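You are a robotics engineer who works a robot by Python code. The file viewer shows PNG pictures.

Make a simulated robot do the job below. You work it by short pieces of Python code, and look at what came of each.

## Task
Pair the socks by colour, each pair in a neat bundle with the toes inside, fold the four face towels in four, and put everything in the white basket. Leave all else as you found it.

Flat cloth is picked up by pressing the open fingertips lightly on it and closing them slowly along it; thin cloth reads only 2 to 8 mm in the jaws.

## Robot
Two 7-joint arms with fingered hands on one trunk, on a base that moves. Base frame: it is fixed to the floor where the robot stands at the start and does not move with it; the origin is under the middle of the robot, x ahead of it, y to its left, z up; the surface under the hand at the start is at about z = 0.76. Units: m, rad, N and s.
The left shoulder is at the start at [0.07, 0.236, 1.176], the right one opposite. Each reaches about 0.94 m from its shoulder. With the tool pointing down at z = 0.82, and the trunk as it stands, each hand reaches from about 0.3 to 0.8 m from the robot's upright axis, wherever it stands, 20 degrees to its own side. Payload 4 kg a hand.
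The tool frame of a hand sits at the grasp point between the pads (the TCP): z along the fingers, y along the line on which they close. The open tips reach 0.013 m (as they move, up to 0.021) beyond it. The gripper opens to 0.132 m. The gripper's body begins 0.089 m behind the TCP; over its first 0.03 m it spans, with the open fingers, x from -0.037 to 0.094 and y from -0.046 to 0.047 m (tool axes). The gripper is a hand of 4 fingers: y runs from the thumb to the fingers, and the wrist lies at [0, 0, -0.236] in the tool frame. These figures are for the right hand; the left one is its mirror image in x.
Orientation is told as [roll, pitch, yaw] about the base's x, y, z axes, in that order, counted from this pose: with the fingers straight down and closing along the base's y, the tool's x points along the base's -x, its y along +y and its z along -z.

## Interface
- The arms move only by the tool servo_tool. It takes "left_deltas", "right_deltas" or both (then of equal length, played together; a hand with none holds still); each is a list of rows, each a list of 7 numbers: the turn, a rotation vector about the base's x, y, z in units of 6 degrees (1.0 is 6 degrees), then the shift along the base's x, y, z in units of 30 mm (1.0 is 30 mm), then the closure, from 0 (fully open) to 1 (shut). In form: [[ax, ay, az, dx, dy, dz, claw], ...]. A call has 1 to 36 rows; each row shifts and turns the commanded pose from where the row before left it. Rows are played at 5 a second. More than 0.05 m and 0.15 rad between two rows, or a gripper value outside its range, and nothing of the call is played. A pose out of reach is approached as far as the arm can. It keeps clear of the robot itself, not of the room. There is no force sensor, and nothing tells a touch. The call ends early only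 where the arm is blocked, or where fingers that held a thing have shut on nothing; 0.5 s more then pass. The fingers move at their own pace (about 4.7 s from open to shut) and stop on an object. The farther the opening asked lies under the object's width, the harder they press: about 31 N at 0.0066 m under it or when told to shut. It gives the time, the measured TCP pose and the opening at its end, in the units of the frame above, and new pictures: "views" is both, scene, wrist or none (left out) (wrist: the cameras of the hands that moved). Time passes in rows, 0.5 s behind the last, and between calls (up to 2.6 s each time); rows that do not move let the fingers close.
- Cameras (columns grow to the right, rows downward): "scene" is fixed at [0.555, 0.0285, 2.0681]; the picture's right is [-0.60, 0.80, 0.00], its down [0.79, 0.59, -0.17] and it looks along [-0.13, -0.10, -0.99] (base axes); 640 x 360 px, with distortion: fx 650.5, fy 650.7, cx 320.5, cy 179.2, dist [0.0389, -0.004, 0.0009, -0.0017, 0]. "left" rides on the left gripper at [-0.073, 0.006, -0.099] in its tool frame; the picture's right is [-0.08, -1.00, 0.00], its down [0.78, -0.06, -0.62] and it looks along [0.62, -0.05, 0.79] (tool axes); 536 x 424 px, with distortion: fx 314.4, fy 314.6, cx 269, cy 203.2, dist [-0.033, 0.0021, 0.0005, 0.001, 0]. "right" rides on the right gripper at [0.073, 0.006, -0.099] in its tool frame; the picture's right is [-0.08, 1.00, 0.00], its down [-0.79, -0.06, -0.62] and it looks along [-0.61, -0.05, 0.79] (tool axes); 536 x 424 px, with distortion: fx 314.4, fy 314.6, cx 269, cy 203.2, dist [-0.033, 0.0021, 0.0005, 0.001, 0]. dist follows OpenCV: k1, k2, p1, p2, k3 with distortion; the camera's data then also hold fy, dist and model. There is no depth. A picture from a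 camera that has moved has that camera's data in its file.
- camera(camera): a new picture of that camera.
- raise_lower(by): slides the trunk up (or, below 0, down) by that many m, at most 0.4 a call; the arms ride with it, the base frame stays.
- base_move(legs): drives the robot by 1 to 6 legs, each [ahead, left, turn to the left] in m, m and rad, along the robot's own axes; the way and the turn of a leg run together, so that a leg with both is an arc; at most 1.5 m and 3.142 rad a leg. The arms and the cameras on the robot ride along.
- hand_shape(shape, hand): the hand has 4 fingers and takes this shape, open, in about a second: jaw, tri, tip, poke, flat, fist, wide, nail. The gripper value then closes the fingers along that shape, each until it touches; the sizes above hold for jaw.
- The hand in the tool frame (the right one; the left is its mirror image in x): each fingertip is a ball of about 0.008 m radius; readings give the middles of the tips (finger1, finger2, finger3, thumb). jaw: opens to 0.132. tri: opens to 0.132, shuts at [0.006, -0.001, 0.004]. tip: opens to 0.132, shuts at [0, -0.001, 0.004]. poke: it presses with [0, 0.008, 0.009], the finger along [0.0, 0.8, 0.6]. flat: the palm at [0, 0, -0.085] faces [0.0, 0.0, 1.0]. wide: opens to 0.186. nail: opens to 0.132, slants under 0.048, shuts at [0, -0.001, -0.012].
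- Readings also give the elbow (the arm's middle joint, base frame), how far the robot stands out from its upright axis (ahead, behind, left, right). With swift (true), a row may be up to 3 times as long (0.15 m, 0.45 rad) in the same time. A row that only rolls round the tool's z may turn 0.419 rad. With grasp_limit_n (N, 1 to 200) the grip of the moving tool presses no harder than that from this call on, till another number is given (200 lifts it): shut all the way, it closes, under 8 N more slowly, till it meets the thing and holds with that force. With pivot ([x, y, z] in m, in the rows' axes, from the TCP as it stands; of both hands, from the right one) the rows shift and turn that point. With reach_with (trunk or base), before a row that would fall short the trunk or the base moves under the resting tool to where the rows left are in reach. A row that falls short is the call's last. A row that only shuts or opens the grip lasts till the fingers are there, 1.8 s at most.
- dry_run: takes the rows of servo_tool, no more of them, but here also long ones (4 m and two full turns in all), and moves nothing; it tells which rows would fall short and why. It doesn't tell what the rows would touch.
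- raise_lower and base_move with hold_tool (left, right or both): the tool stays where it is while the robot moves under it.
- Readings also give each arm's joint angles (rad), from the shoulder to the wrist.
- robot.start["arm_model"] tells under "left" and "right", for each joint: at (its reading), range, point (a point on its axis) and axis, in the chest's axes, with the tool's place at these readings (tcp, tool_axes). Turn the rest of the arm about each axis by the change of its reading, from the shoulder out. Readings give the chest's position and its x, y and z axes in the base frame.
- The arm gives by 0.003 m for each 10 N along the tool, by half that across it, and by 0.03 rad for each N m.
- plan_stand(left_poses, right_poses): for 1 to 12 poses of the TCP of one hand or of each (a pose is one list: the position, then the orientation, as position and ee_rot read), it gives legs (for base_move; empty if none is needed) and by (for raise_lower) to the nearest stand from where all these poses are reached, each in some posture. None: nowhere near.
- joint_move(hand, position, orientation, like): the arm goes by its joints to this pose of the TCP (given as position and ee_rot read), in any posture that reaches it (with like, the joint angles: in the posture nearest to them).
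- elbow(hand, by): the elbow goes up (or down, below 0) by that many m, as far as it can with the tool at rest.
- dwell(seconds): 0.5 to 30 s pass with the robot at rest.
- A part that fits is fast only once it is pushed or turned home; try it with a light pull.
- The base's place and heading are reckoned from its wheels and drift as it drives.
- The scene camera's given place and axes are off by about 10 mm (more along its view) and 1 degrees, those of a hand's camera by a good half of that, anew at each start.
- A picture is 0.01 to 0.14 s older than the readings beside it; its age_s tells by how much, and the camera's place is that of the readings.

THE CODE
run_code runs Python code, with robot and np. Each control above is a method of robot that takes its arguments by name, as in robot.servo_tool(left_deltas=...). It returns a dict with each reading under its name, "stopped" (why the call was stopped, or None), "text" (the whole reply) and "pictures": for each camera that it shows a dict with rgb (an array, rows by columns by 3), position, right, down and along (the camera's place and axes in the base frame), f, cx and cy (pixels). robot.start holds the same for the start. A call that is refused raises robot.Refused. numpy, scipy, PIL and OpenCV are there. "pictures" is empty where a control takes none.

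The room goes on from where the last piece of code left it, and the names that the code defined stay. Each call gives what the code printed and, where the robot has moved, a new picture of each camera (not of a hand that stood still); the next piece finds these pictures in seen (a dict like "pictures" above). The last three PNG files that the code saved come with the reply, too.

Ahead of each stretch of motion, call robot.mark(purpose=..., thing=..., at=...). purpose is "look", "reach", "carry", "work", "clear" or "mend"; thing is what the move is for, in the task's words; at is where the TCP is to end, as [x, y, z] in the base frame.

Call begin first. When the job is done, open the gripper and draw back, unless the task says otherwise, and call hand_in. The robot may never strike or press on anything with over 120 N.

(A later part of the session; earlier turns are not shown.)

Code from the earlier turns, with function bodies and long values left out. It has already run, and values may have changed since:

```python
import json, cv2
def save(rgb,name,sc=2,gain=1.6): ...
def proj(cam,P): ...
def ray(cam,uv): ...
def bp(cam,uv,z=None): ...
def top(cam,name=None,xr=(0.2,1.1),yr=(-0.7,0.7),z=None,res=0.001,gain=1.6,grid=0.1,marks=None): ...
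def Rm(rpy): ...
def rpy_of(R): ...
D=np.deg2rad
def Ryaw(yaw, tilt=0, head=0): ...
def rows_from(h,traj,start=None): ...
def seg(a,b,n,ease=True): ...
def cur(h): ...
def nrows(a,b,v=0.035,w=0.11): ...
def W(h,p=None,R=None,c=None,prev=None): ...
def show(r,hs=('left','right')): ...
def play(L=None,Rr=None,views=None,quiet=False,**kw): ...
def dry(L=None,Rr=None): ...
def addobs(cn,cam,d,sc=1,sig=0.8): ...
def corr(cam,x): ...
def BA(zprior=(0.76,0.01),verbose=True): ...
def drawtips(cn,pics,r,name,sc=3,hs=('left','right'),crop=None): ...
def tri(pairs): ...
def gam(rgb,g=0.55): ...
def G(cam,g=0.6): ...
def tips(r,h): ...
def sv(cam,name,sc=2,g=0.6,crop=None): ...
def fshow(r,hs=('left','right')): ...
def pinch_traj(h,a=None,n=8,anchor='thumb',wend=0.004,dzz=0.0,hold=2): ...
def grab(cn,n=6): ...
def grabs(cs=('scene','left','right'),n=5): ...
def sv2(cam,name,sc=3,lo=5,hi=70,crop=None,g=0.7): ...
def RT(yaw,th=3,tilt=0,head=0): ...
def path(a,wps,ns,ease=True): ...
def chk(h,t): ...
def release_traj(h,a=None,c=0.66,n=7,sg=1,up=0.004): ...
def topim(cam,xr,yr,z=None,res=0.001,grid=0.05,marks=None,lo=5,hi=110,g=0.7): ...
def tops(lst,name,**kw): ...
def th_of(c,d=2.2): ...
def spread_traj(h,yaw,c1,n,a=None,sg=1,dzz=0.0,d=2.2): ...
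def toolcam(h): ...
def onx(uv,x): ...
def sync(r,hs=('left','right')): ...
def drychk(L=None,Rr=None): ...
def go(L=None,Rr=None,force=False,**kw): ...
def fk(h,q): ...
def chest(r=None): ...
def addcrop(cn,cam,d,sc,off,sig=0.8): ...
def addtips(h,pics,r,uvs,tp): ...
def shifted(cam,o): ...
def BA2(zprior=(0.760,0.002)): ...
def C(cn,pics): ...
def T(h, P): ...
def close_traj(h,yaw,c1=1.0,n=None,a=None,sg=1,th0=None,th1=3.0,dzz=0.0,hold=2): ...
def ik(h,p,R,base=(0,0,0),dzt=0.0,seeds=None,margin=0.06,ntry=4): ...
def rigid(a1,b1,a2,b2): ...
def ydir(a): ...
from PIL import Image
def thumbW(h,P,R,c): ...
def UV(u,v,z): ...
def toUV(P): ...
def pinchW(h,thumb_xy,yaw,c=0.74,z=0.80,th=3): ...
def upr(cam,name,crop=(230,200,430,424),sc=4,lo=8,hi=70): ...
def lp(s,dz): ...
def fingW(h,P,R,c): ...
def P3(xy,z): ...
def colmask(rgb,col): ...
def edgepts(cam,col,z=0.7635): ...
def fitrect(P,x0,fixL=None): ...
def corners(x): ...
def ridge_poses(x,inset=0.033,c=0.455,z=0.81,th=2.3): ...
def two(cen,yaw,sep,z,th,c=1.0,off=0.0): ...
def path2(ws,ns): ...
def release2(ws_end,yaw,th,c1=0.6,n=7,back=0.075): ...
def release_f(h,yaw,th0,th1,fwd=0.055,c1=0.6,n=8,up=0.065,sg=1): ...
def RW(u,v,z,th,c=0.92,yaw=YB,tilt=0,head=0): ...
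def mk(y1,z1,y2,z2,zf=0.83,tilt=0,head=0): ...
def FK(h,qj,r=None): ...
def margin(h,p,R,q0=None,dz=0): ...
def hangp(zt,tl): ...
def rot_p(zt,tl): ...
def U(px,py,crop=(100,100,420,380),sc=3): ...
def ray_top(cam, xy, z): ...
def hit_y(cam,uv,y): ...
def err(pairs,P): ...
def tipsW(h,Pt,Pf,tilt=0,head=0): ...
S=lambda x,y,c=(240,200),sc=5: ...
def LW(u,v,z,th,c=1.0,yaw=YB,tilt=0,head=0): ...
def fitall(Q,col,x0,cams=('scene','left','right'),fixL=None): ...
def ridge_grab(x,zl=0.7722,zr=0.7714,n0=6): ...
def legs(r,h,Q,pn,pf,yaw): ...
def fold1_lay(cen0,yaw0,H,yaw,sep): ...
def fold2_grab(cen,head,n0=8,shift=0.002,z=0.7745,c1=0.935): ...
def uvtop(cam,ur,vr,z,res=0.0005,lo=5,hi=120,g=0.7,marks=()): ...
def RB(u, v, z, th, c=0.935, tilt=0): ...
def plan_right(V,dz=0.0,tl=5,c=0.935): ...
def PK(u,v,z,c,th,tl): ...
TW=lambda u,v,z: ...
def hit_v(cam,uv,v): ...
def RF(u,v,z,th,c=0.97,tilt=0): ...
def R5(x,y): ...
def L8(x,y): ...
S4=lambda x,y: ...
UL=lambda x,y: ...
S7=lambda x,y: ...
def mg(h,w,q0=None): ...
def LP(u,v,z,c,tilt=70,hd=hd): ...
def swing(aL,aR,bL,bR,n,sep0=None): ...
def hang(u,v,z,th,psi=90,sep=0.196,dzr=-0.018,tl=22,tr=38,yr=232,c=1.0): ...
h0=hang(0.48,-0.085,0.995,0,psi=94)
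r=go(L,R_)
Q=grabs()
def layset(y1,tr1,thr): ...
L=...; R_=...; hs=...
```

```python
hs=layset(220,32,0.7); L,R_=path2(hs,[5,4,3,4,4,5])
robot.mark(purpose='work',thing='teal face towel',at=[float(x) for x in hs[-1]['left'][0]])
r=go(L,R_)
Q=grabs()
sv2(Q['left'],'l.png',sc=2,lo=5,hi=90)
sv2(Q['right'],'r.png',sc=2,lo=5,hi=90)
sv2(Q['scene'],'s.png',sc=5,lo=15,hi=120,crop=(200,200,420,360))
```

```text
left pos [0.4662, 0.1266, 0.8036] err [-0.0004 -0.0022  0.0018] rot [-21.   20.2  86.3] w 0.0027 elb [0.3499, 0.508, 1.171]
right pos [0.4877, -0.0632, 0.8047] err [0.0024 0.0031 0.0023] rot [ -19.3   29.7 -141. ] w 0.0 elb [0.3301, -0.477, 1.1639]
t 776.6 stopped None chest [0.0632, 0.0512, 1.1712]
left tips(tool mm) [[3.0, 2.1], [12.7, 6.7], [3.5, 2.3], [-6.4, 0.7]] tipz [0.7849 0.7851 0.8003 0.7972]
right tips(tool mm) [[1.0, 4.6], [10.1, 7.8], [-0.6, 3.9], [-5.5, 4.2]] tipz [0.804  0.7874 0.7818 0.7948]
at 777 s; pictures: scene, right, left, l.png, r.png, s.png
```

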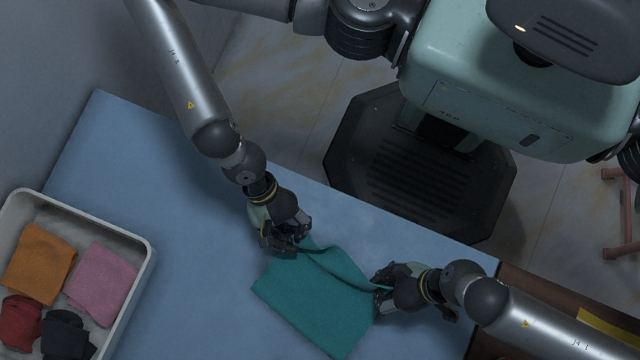

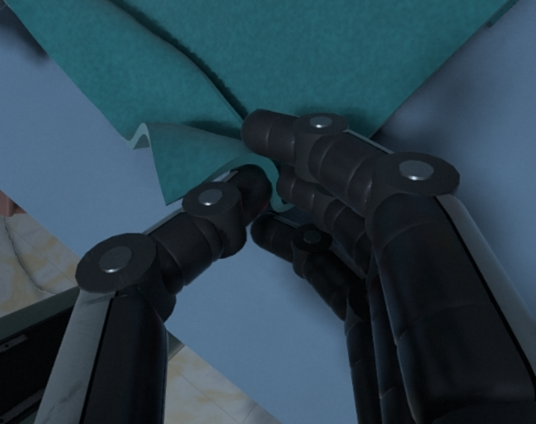

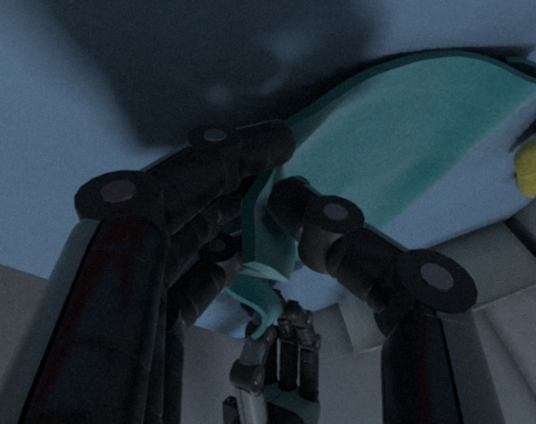

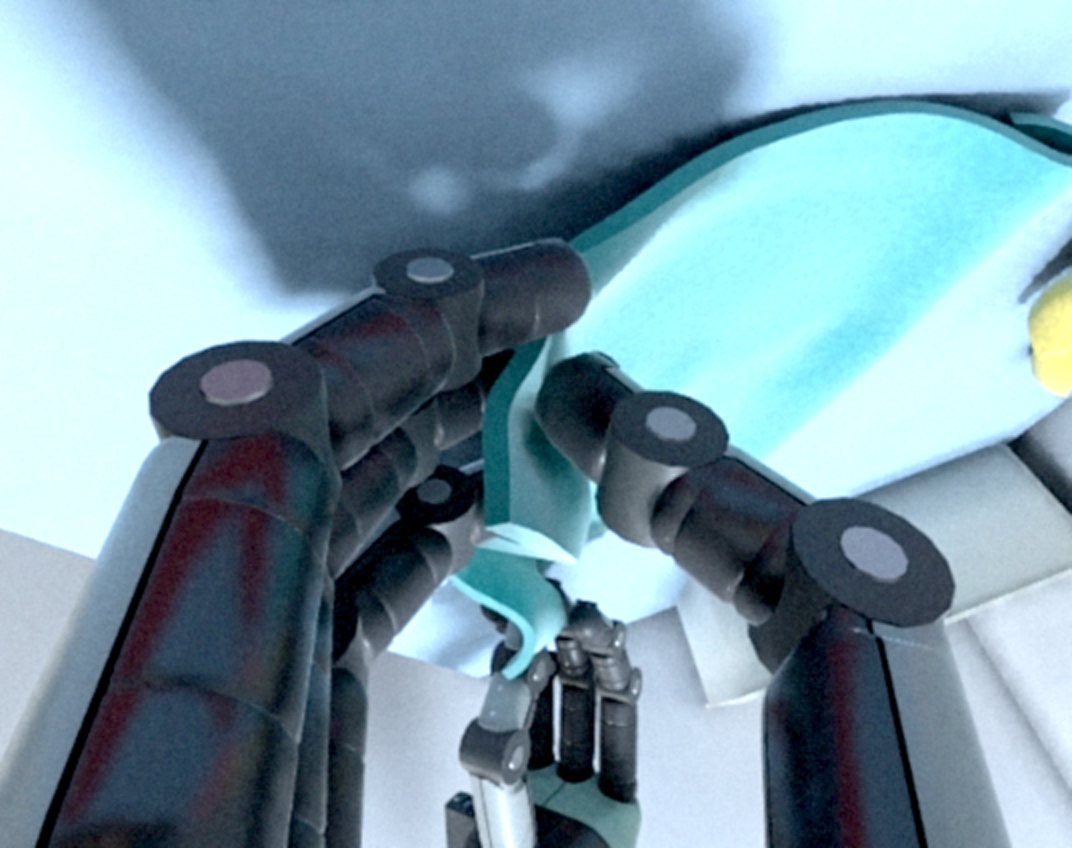

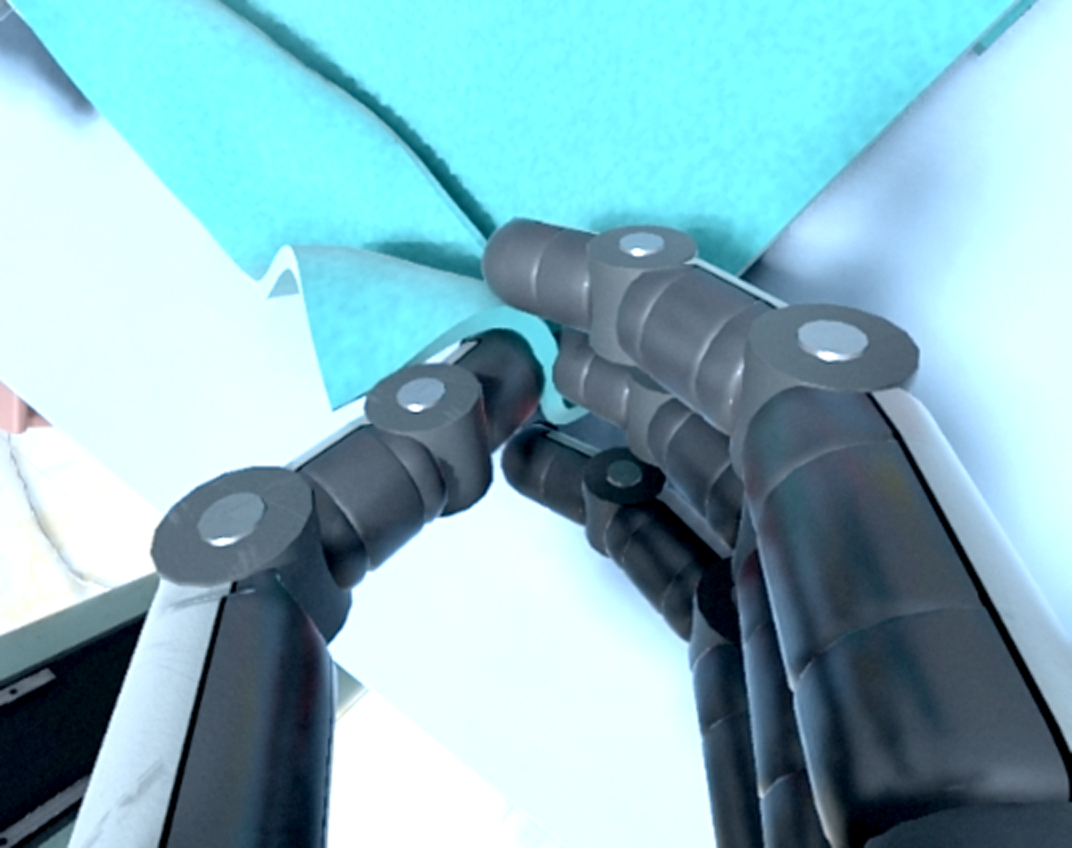

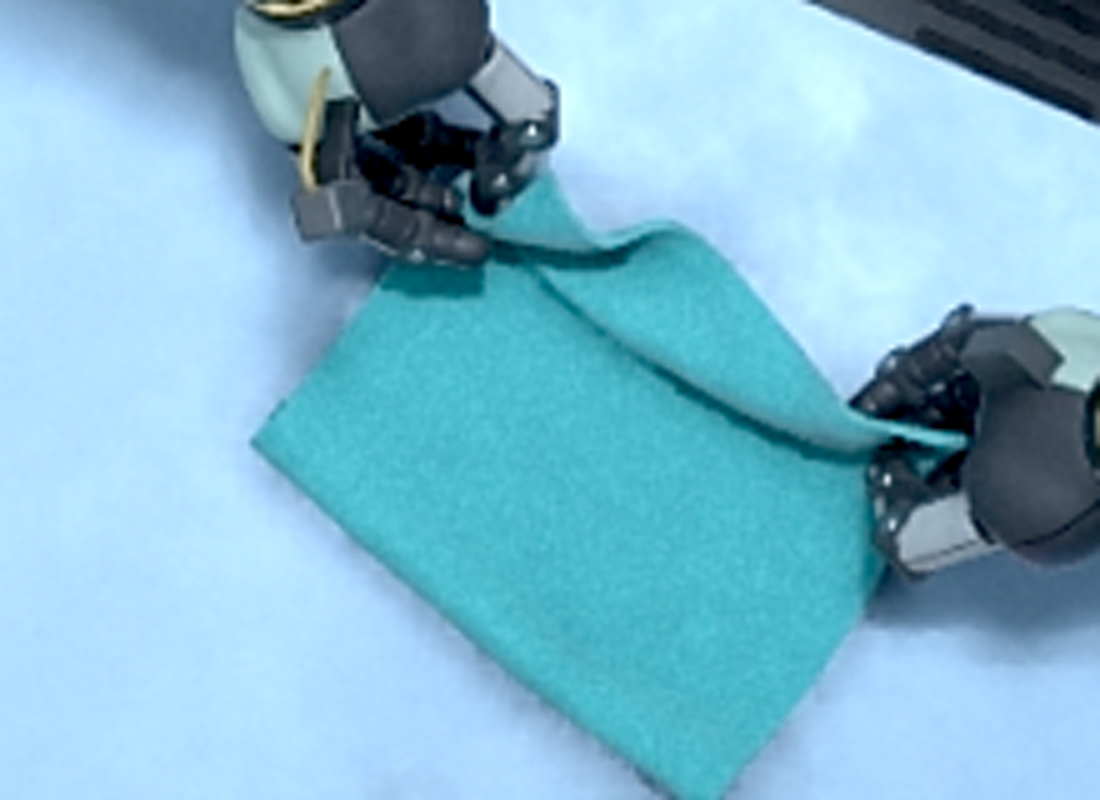

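```python
def hh(u,v,z,thl,thr,yr,tr=33,dz=0):
    a=hang(u,v,z,thl,psi=94,sep=0.201); b=hang(u,v,z,thr,psi=94,sep=0.201,dzr=dz,yr=yr,tr=tr); return {'left':a['left'],'right':b['right']}
for yr,thr in ((218,-6),(212,-4),(205,0)):
    hs=[hh(0.44,-0.079,0.815,-20,(thr-14)/2,(220+yr)/2),hh(0.41,-0.074,0.80,-20,thr,yr)]
    L,R_=path2(hs,[4,4]); d=dry(L,R_)['text']; print(yr,thr,d[:150].replace('\n',' '),mg('right',hs[-1]['right']),mg('left',hs[-1]['left']))
    if d.startswith('every'): break
robot.mark(purpose='mend',thing='teal face towel',at=[float(x) for x in hs[-1]['left'][0]])
r=go(L,R_)
Q=grabs()
sv2(Q['left'],'l.png',sc=2,lo=5,hi=90)
sv2(Q['right'],'r.png',sc=2,lo=5,hi=90)
sv2(Q['scene'],'s.png',sc=5,lo=15,hi=120,crop=(200,180,440,360))
```

```text
218 -6 every row is in reach left fingertips at the last pose, as now bent (base frame): [[0.403, 0.143, 0.79], [0.394, 0.119, 0.791], [0.4, 0.1, 0.806], [0. (0.042, [1.7, 1.53, -2.21, 2.47, -0.69, -0.13, -2.87], 0.0) (0.145, [1.06, 0.56, -1.42, 2.37, -1.32, -0.71, -0.25], 0.0)
left pos [0.4032, 0.1224, 0.8018] err [-0.0008 -0.0017  0.002 ] rot [-20.8  20.2  86.3] w 0.0027 elb [0.3551, 0.5019, 1.166]
right pos [0.4248, -0.0681, 0.8028] err [0.0021 0.0029 0.0024] rot [ -26.2   22.6 -145.5] w 0.0 elb [0.305, -0.4872, 1.157]
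t 778.8 stopped None chest [0.063, 0.0512, 1.1703]
left tips(tool mm) [[3.0, 2.1], [12.7, 6.7], [3.5, 2.3], [-6.4, 0.7]] tipz [0.7831 0.7833 0.7986 0.7954]
right tips(tool mm) [[1.0, 4.6], [10.1, 7.8], [-0.6, 3.9], [-5.5, 4.2]] tipz [0.7994 0.7842 0.7826 0.7935]
at 780 s; pictures: scene, right, left, l.png, r.png, s.png
```

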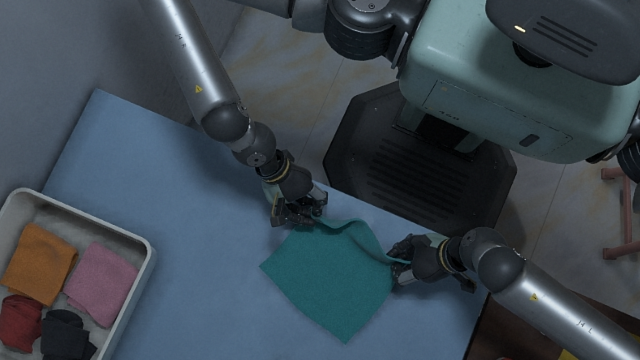

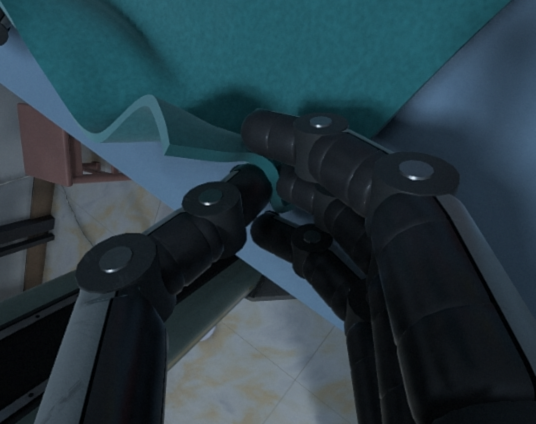

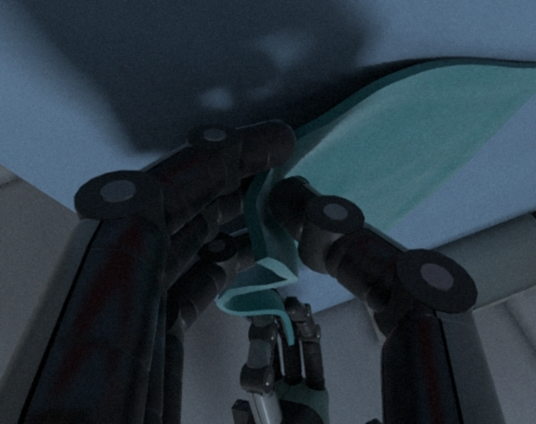

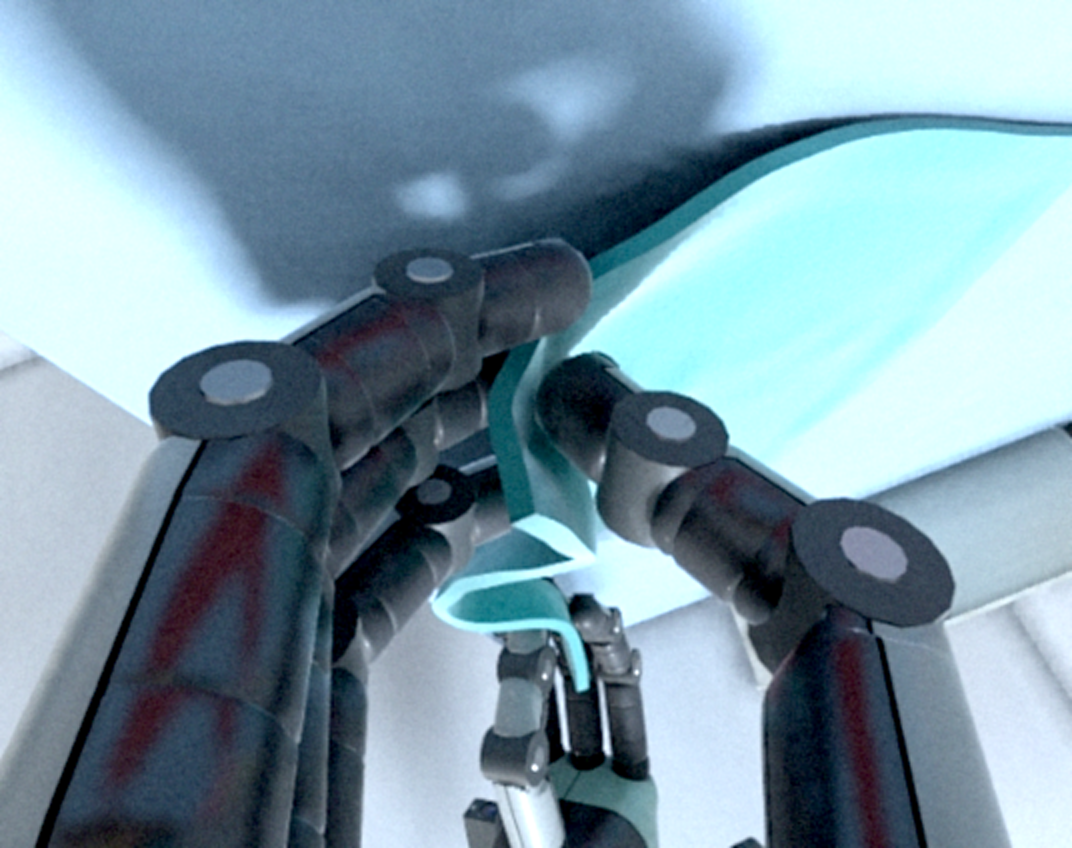

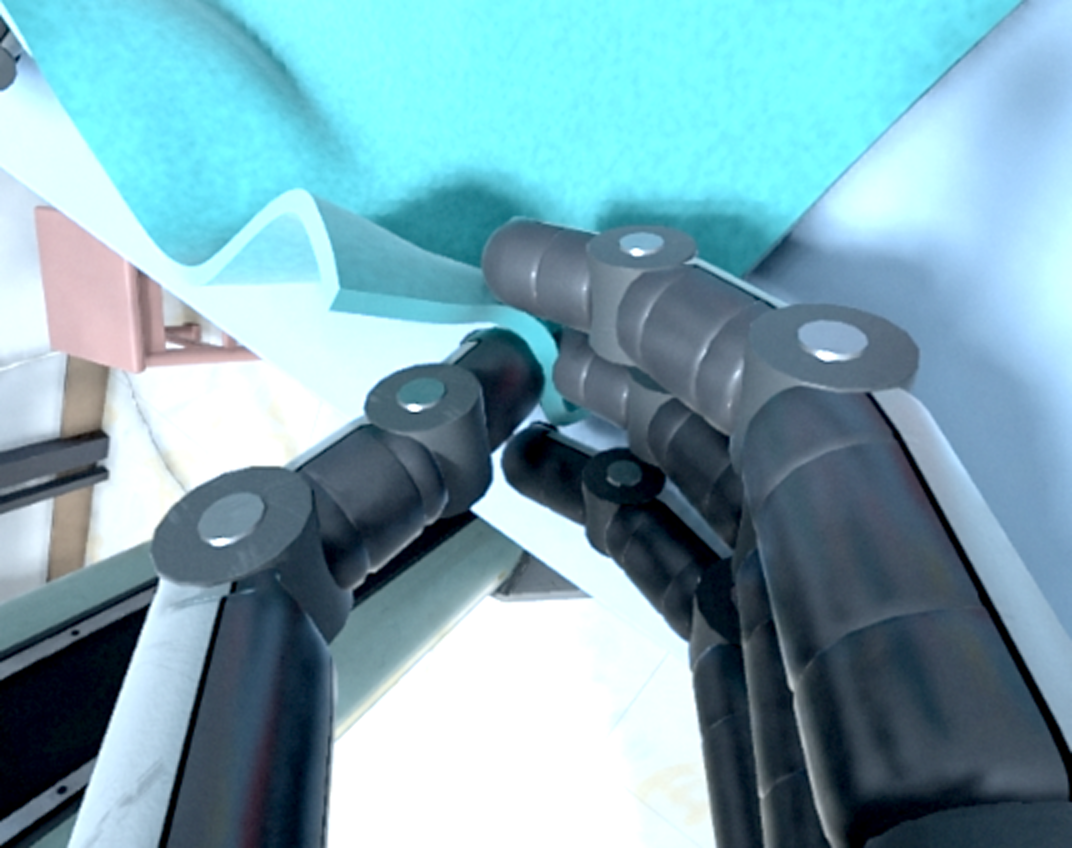

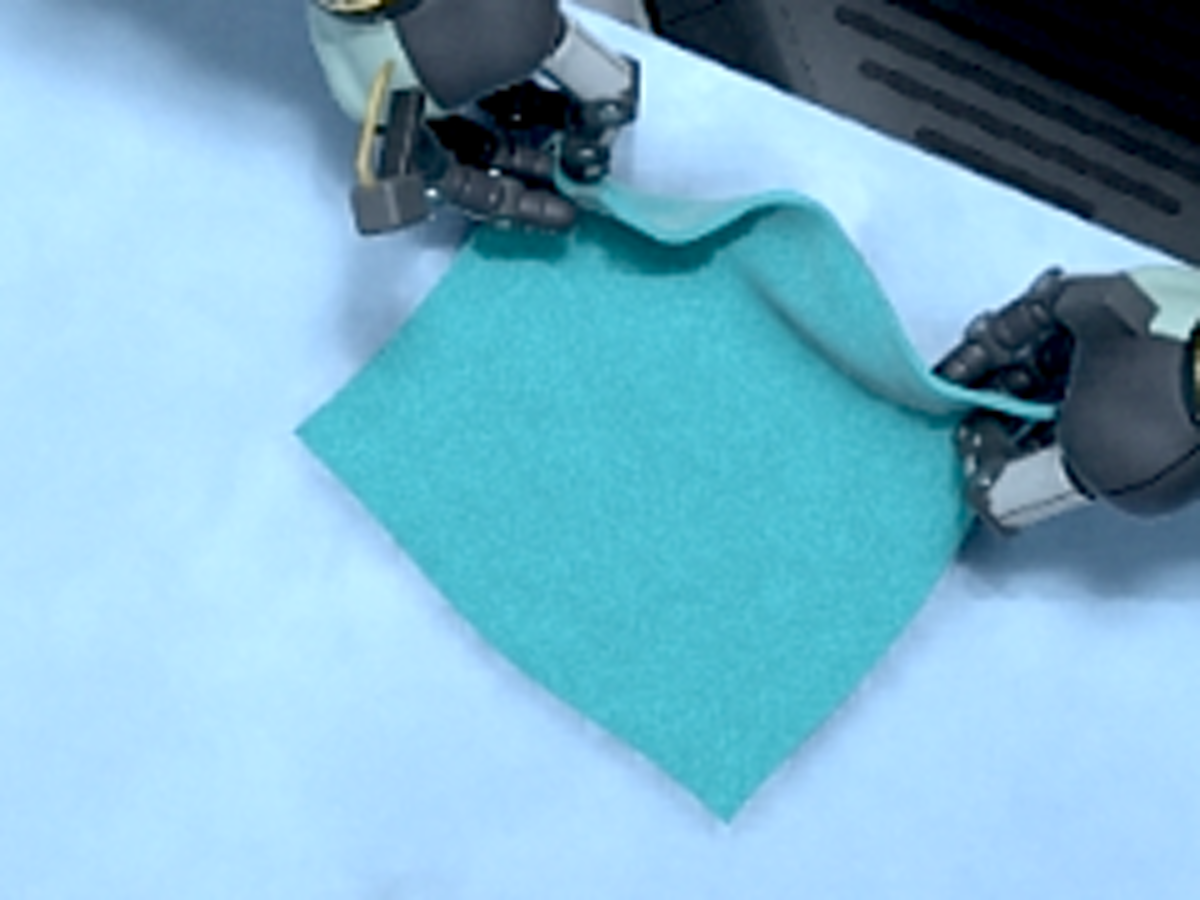

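```python
dd=np.array([np.cos(D(184)),np.sin(D(184)),0]); e=np.array([np.cos(D(94)),np.sin(D(94)),0]); up=np.array([0,0,1.])
aL,aR=cur('left'),cur('right')
wl=[(aL[0]+dd*0.022+e*0.006-up*0.002,aL[1],0.74),(aL[0]+dd*0.024+e*0.06+up*0.012,aL[1],0.68),(aL[0]-dd*0.02+e*0.085+up*0.055,RT(96,0,18,-84),0.5)]
wr=[(aR[0]+dd*0.018-e*0.012-up*0.003,RT(212,0,33,88),0.74),(aR[0]+dd*0.016-e*0.065+up*0.012,RT(205,0,30,85),0.68),(aR[0]-dd*0.02-e*0.085+up*0.055,RT(185,0,18,85),0.5)]
L=path(aL,wl,[6,4,5]); R_=path(aR,wr,[6,4,5])
robot.mark(purpose='clear',thing='teal face towel',at=[float(x) for x in wl[-1][0]])
r=go(L,R_)
Q=grabs()
sv2(Q['left'],'l.png',sc=2,lo=5,hi=90)
sv2(Q['right'],'r.png',sc=2,lo=5,hi=90)
sv2(Q['scene'],'s.png',sc=5,lo=15,hi=120,crop=(200,180,440,360))
```

```text
DRY: left hand would fall short: row 10 (row 10: joint 4, 5 at its end (1 is at the shoulder); short by 0.007 m and 0.0 rad; another posture of the arm reaches the last pose; with reach_with the robot looks for a place from which the rows are in reach)
left fingertips at the last pose, as now bent (base frame): [[0.413, 0.23, 0.846], [0.405, 0.206, 0.85], [0.417, 0.186, 0.861], [0.424, 0.209, 0.855]]
right fingertips at the last pose, as now bent (base frame): [[0.474, -0.149, 0.854], [0.452, -0.158, 0.846], [0.428, -0.151, 0.852], [0.451, -0.144, 0.855]]
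Traceback (most recent call last):
  File "code268", line 7, in <module>
    r=go(L,R_)
  File "code31", line 22, in go
    if not drychk(L,Rr) and not force: raise Exception('not in reach; nothing moved')
                                       ^^^^^^^^^^^^^^^^^^^^^^^^^^^^^^^^^^^^^^^^^^^^^^
Exception: not in reach; nothing moved
at 780 s; pictures: scene
```

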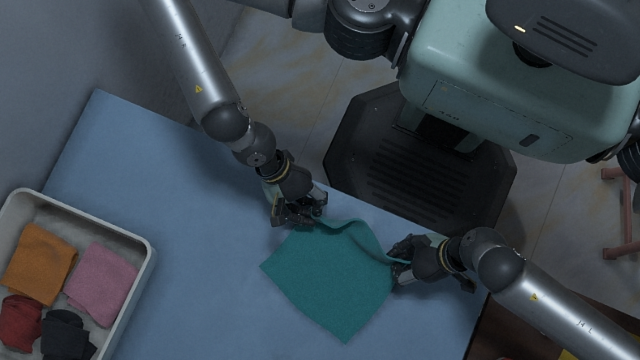

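```python
wl=[(aL[0]+dd*0.022+e*0.006-up*0.002,aL[1],0.74),(aL[0]+dd*0.018+e*0.06+up*0.012,RT(94,-8,22,-86),0.68),(aL[0]-dd*0.03+e*0.085+up*0.055,RT(96,0,18,-84),0.5)]
L=path(aL,wl,[6,4,5])
r=go(L,R_)
Q=grabs()
sv2(Q['left'],'l.png',sc=2,lo=5,hi=90)
sv2(Q['right'],'r.png',sc=2,lo=5,hi=90)
sv2(Q['scene'],'s.png',sc=5,lo=15,hi=120,crop=(200,180,440,360))
```

```text
left pos [0.4278, 0.2095, 0.8563] err [-0.0002 -0.0015  0.0015] rot [ 0.4 17.8 96.1] w 0.0629 elb [0.3011, 0.5541, 1.2289]
right pos [0.4516, -0.1509, 0.8574] err [0.003  0.0035 0.002 ] rot [ -18.9    2.6 -175.6] w 0.0537 elb [0.292, -0.4919, 1.169]
t 783.2 stopped None chest [0.0634, 0.0514, 1.172]
left tips(tool mm) [[39.9, 5.3], [38.4, 4.9], [40.2, 4.7], [-40.8, 4.3]] tipz [0.8364 0.8439 0.8511 0.8438]
right tips(tool mm) [[35.3, 5.5], [34.7, 4.7], [34.6, 5.7], [-36.0, 4.6]] tipz [0.8339 0.8337 0.8318 0.8567]
at 783 s; pictures: scene, right, left, l.png, r.png, s.png
```

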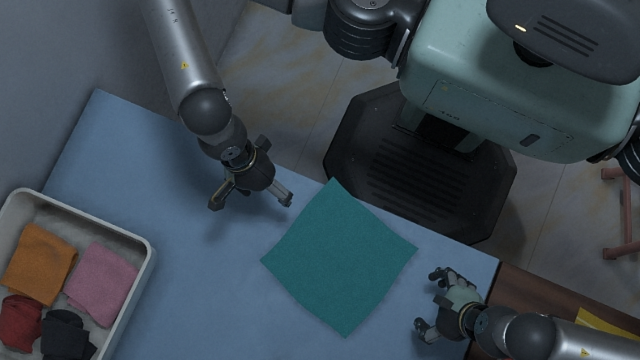

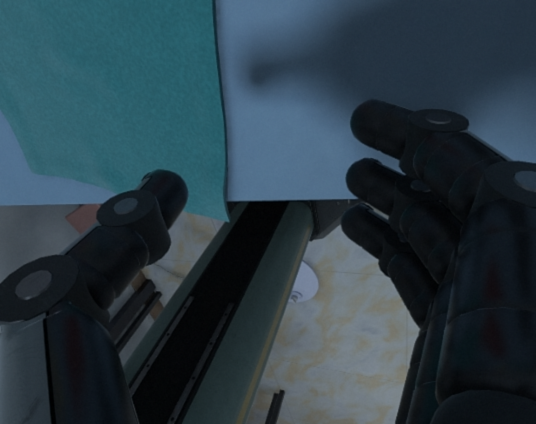

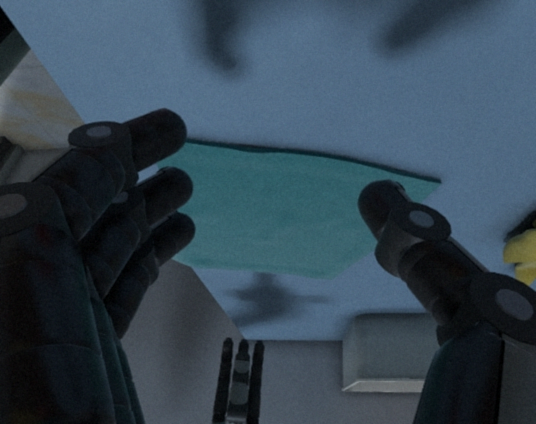

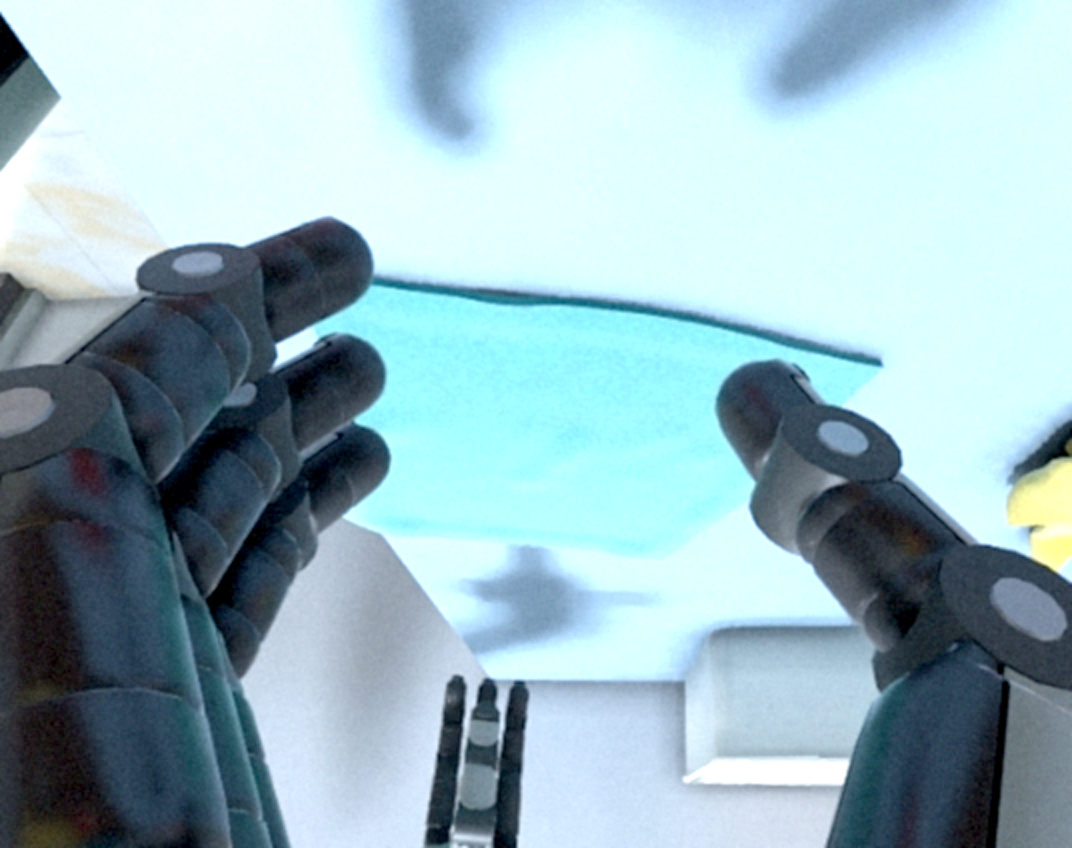

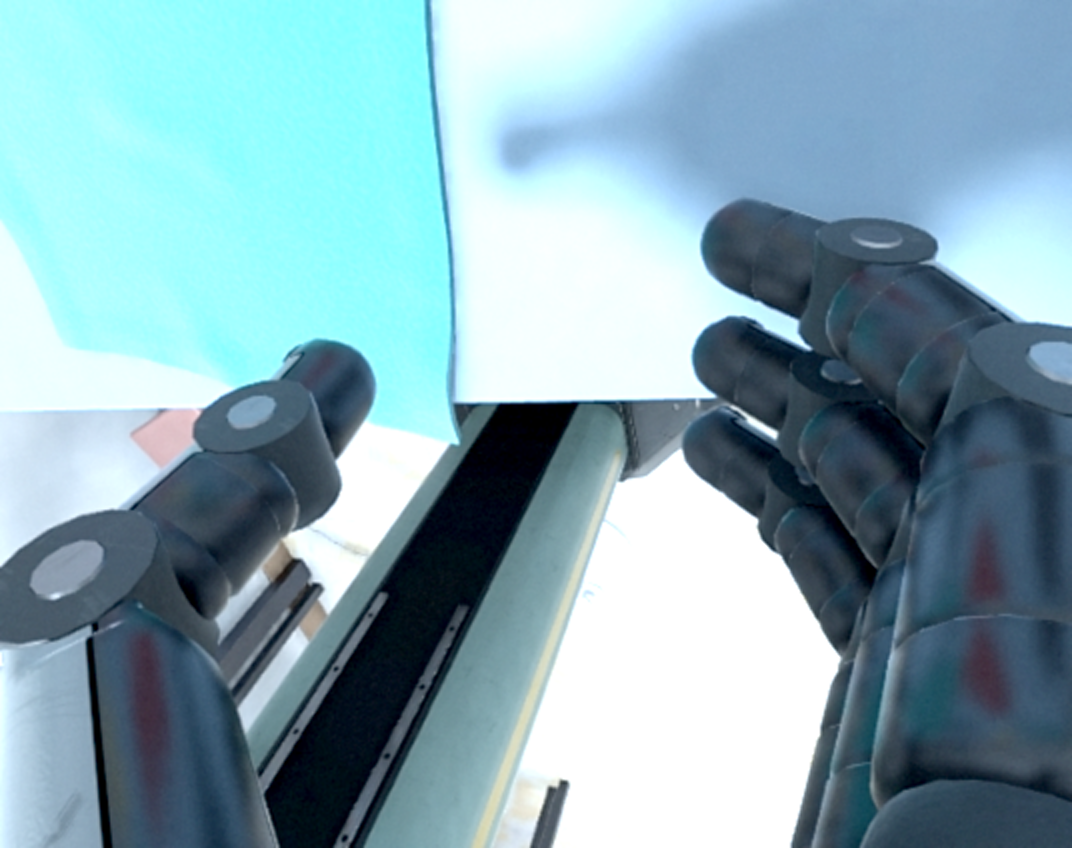

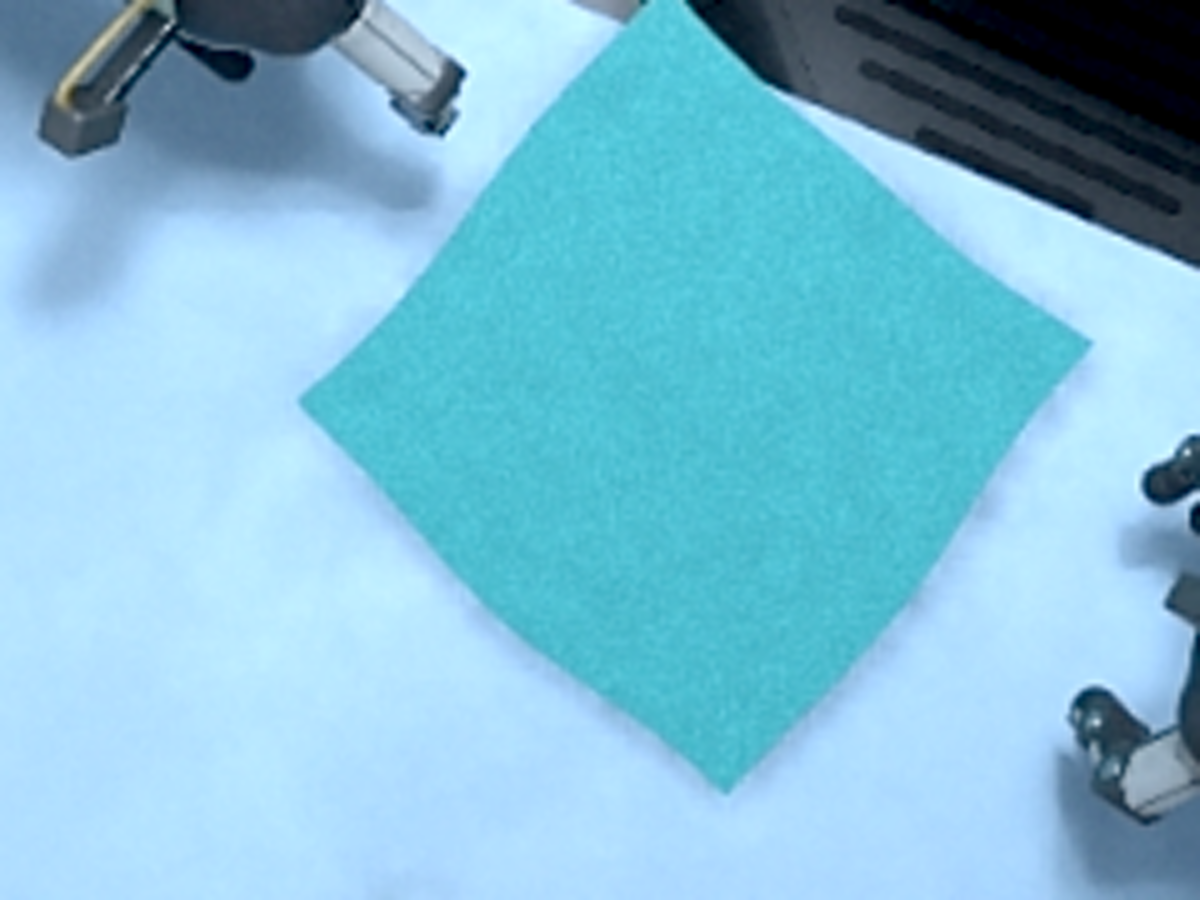

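```python
cs=C('scene',Q)
sv2(Q['scene'],'s.png',sc=5,lo=15,hi=120,crop=(240,160,440,360))
Image.fromarray(uvtop(cs,(0.28,0.62),(-0.26,0.10),0.7645,res=0.0004,lo=20,hi=110)).save('t.png')
```

```text
at 783 s; pictures: s.png, t.png
```

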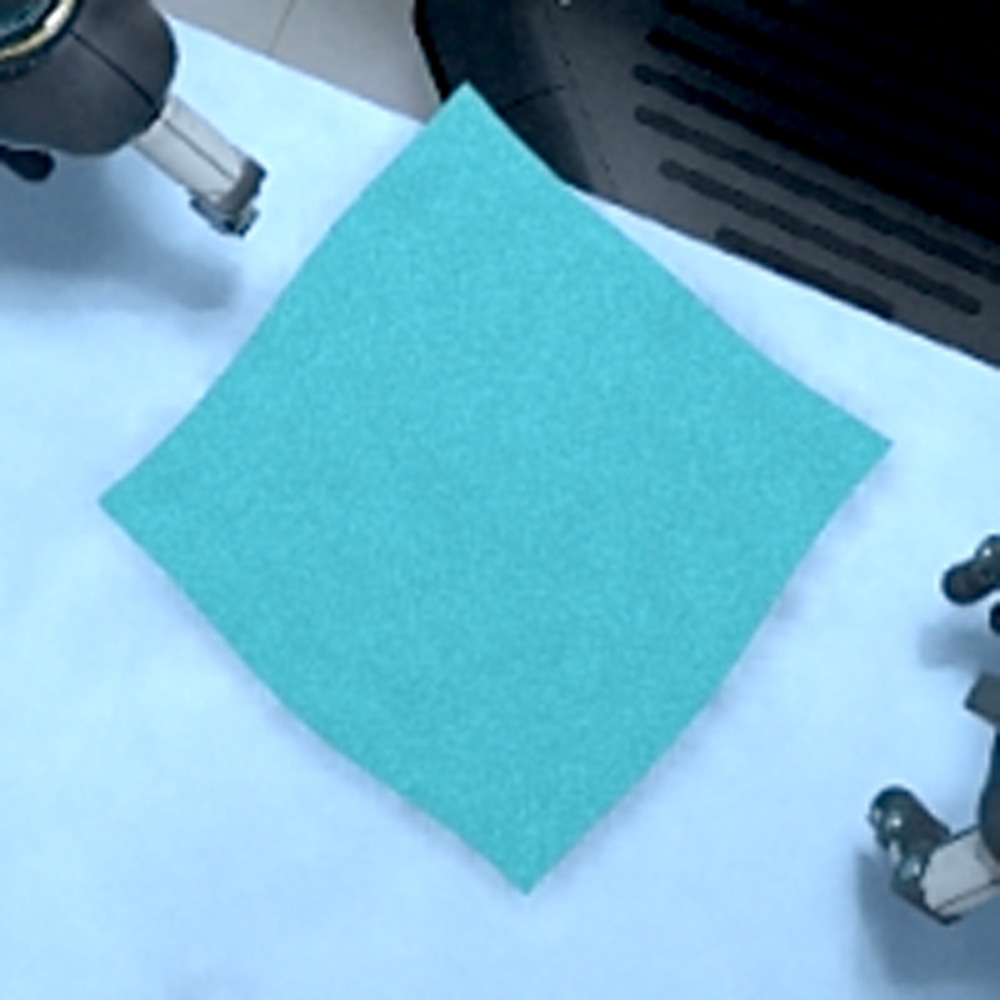

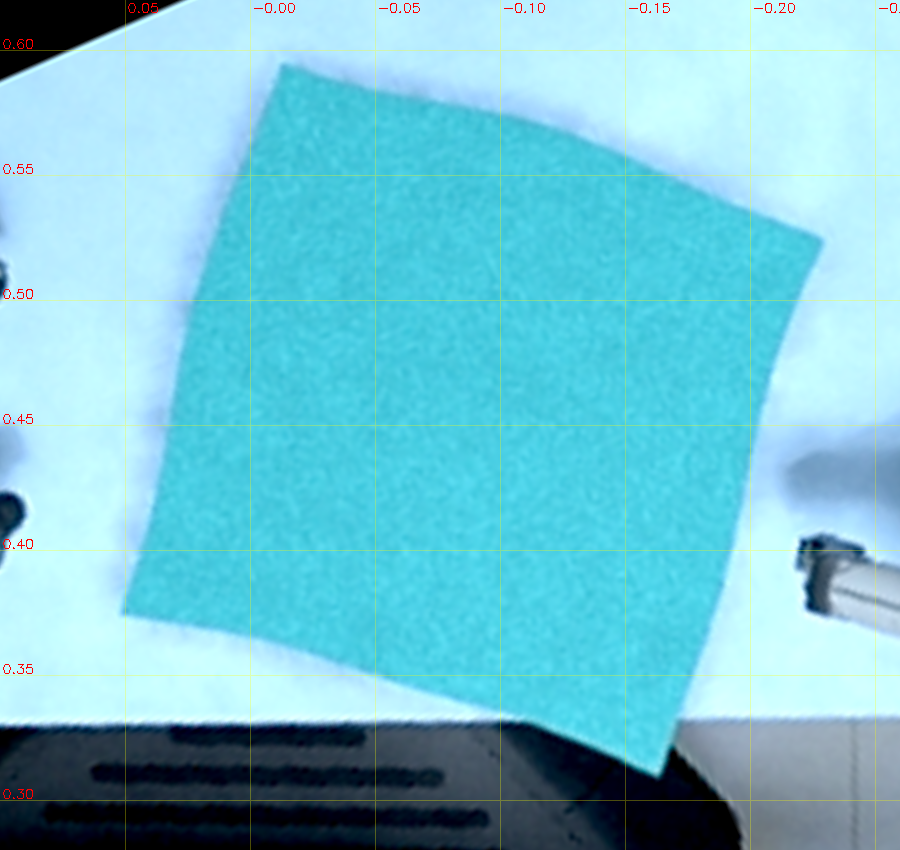

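```python
c0=UV(0.452,-0.085,0); x0=[c0[0],c0[1],D(-3.5),0.228,0.228]
try:
    x=fitall(Q,'teal',x0); print(toUV(np.r_[x[:2],0]))
    for c in ('scene','left','right'):
        P=edgepts(C(c,Q),'teal'); print(c,len(P))
except Exception as ex: print(ex)
```

```text
need at least one array to concatenate
at 783 s; pictures: none, as the robot has not moved
```

```python
for cn,pts_ in (('scene',[(340,260),(300,260),(230,300),(400,300)]),('left',[(280,200),(300,80)]),('right',[(100,80),(300,100)])):
    im=cv2.GaussianBlur(Q[cn]['rgb'].astype(np.float32),(0,0),2)
    print(cn,[(im[y,x_]/im[y,x_].sum()).round(3).tolist()+[int(im[y,x_].sum())] for x_,y in pts_])
_cm=colmask
def colmask(rgb,col):
    if col!='teal': return _cm(rgb,col)
    im=cv2.GaussianBlur(rgb.astype(np.float32),(0,0),0.6); s=im.sum(-1)+1e-3; rn,gn,bn=[im[...,i]/s for i in range(3)]
    return (rn<0.225)&(gn>bn-0.065)&(s>70),(bn>0.39)&(rn<0.28)&(gn<bn-0.075)&(s>95)
x=fitall(Q,'teal',x0); print(toUV(np.r_[x[:2],0]))
im=uvtop(cs,(0.28,0.62),(-0.26,0.10),0.7645,res=0.0004,lo=20,hi=110)
for c,col in (('scene',(255,0,0)),('left',(255,0,255)),('right',(0,0,0))):
    for p in edgepts(C(c,Q),'teal'):
        q=toUV(np.r_[p,0]); cv2.circle(im,(int((0.10-q[1])/0.0004),int((0.62-q[0])/0.0004)),1,col,-1)
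Image.fromarray(im).save('t.png')
```

```text
scene [[0.16200000047683716, 0.3970000147819519, 0.4410000145435333, 218], [0.16099999845027924, 0.3970000147819519, 0.44200000166893005, 217], [0.2540000081062317, 0.3330000042915344, 0.4129999876022339, 315], [0.2540000081062317, 0.33399999141693115, 0.4129999876022339, 317]]
left [[0.20200000703334808, 0.3799999952316284, 0.4180000126361847, 238], [0.2540000081062317, 0.33399999141693115, 0.41200000047683716, 306]]
right [[0.18700000643730164, 0.382999986410141, 0.4309999942779541, 264], [0.24300000071525574, 0.33399999141693115, 0.4230000078678131, 302]]
{'scene': 520, 'left': 317, 'right': 501} fit [ 0.4667  0.0218 -0.0075  0.2297  0.2296] deg -0.4 res 0.0016
[ 0.45887058 -0.08772475]
at 783 s; pictures: t.png
```

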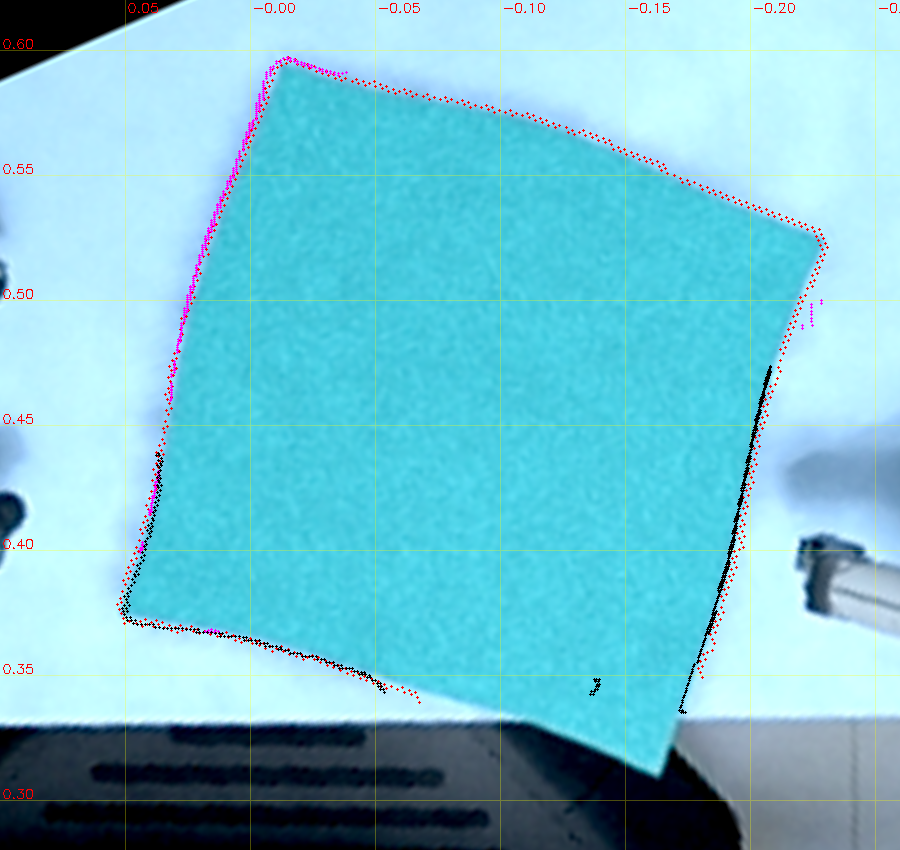

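```python
c0=UV(0.4538,-0.086,0); x=np.array([c0[0],c0[1],D(-3.4),0.229,0.232])
tL,tR,yaw=ridge_grab(x,n0=14)
print(len(tL))
robot.mark(purpose='reach',thing='teal face towel',at=[float(v) for v in tR[-1][0]])
r=go(tL[:14],tR[:14],quiet=True)
r=go(tL[14:],tR[14:])
Q=grabs()
sv2(Q['left'],'l.png',sc=2,lo=5,hi=90)
sv2(Q['right'],'r.png',sc=2,lo=5,hi=90)
sv2(Q['scene'],'s.png',sc=5,lo=15,hi=120,crop=(220,160,440,360))
```

```text
37
DRY: right hand would fall short: row 3, 5, 6 (row 3: joint 4 at its end (1 is at the shoulder); short by 0.008 m and 0.122 rad; another posture of the arm reaches the last pose; with reach_with the robot looks for a place from which the rows are in reach)
left fingertips at the last pose, as now bent (base frame): [[0.42, 0.129, 0.803], [0.42, 0.106, 0.803], [0.417, 0.083, 0.803], [0.501, 0.101, 0.801]]
right fingertips at the last pose, as now bent (base frame): [[0.417, -0.072, 0.802], [0.418, -0.049, 0.802], [0.419, -0.026, 0.803], [0.499, -0.054, 0.802]]
Traceback (most recent call last):
  File "code273", line 5, in <module>
    r=go(tL[:14],tR[:14],quiet=True)
  File "code31", line 22, in go
    if not drychk(L,Rr) and not force: raise Exception('not in reach; nothing moved')
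                                       ^^^^^^^^^^^^^^^^^^^^^^^^^^^^^^^^^^^^^^^^^^^^^^
Exception: not in reach; nothing moved
at 783 s; pictures: scene
```

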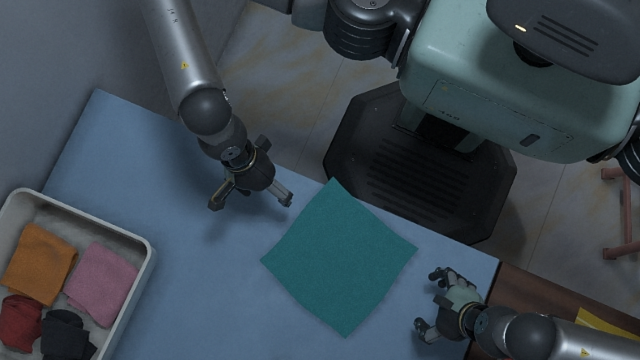

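```python
pre,_=ridge_poses(x,z=0.805,th=2.0)
aR=cur('right')
tR0=path(aR,[RW(0.445,-0.225,0.825,0,0.52,yaw=150,tilt=10,head=85),pre['right'],tR[17]],[5,9,4])
tR2=tR0+tR[18:]
print(drychk(tL,tR2))
r=go(tL[:14],tR2[:14],quiet=True)
r=go(tL[14:],tR2[14:])
Q=grabs()
sv2(Q['left'],'l.png',sc=2,lo=5,hi=90)
sv2(Q['right'],'r.png',sc=2,lo=5,hi=90)
sv2(Q['scene'],'s.png',sc=5,lo=15,hi=120,crop=(220,160,440,360))
```

```text
True
left pos [0.4594, 0.1028, 0.7746] err [-0.0009 -0.0025  0.0024] rot [ 4.8  0.1 86.3] w 0.0095 elb [0.4152, 0.3499, 1.21]
right pos [0.458, -0.0511, 0.774] err [0.0029 0.0039 0.0026] rot [ 3.9 -0.2 86.6] w 0.0092 elb [0.496, -0.3149, 1.1901]
t 791.9 stopped None chest [0.0637, 0.0514, 1.1713]
left tips(tool mm) [[8.6, 3.4], [13.8, 5.0], [10.3, 4.2], [-6.9, 1.1]] tipz [0.7639 0.7628 0.7633 0.7649]
right tips(tool mm) [[8.4, 2.9], [14.3, 4.8], [8.8, 2.5], [-6.8, 1.0]] tipz [0.7636 0.7622 0.7642 0.7645]
at 792 s; pictures: scene, right, left, l.png, r.png, s.png
```

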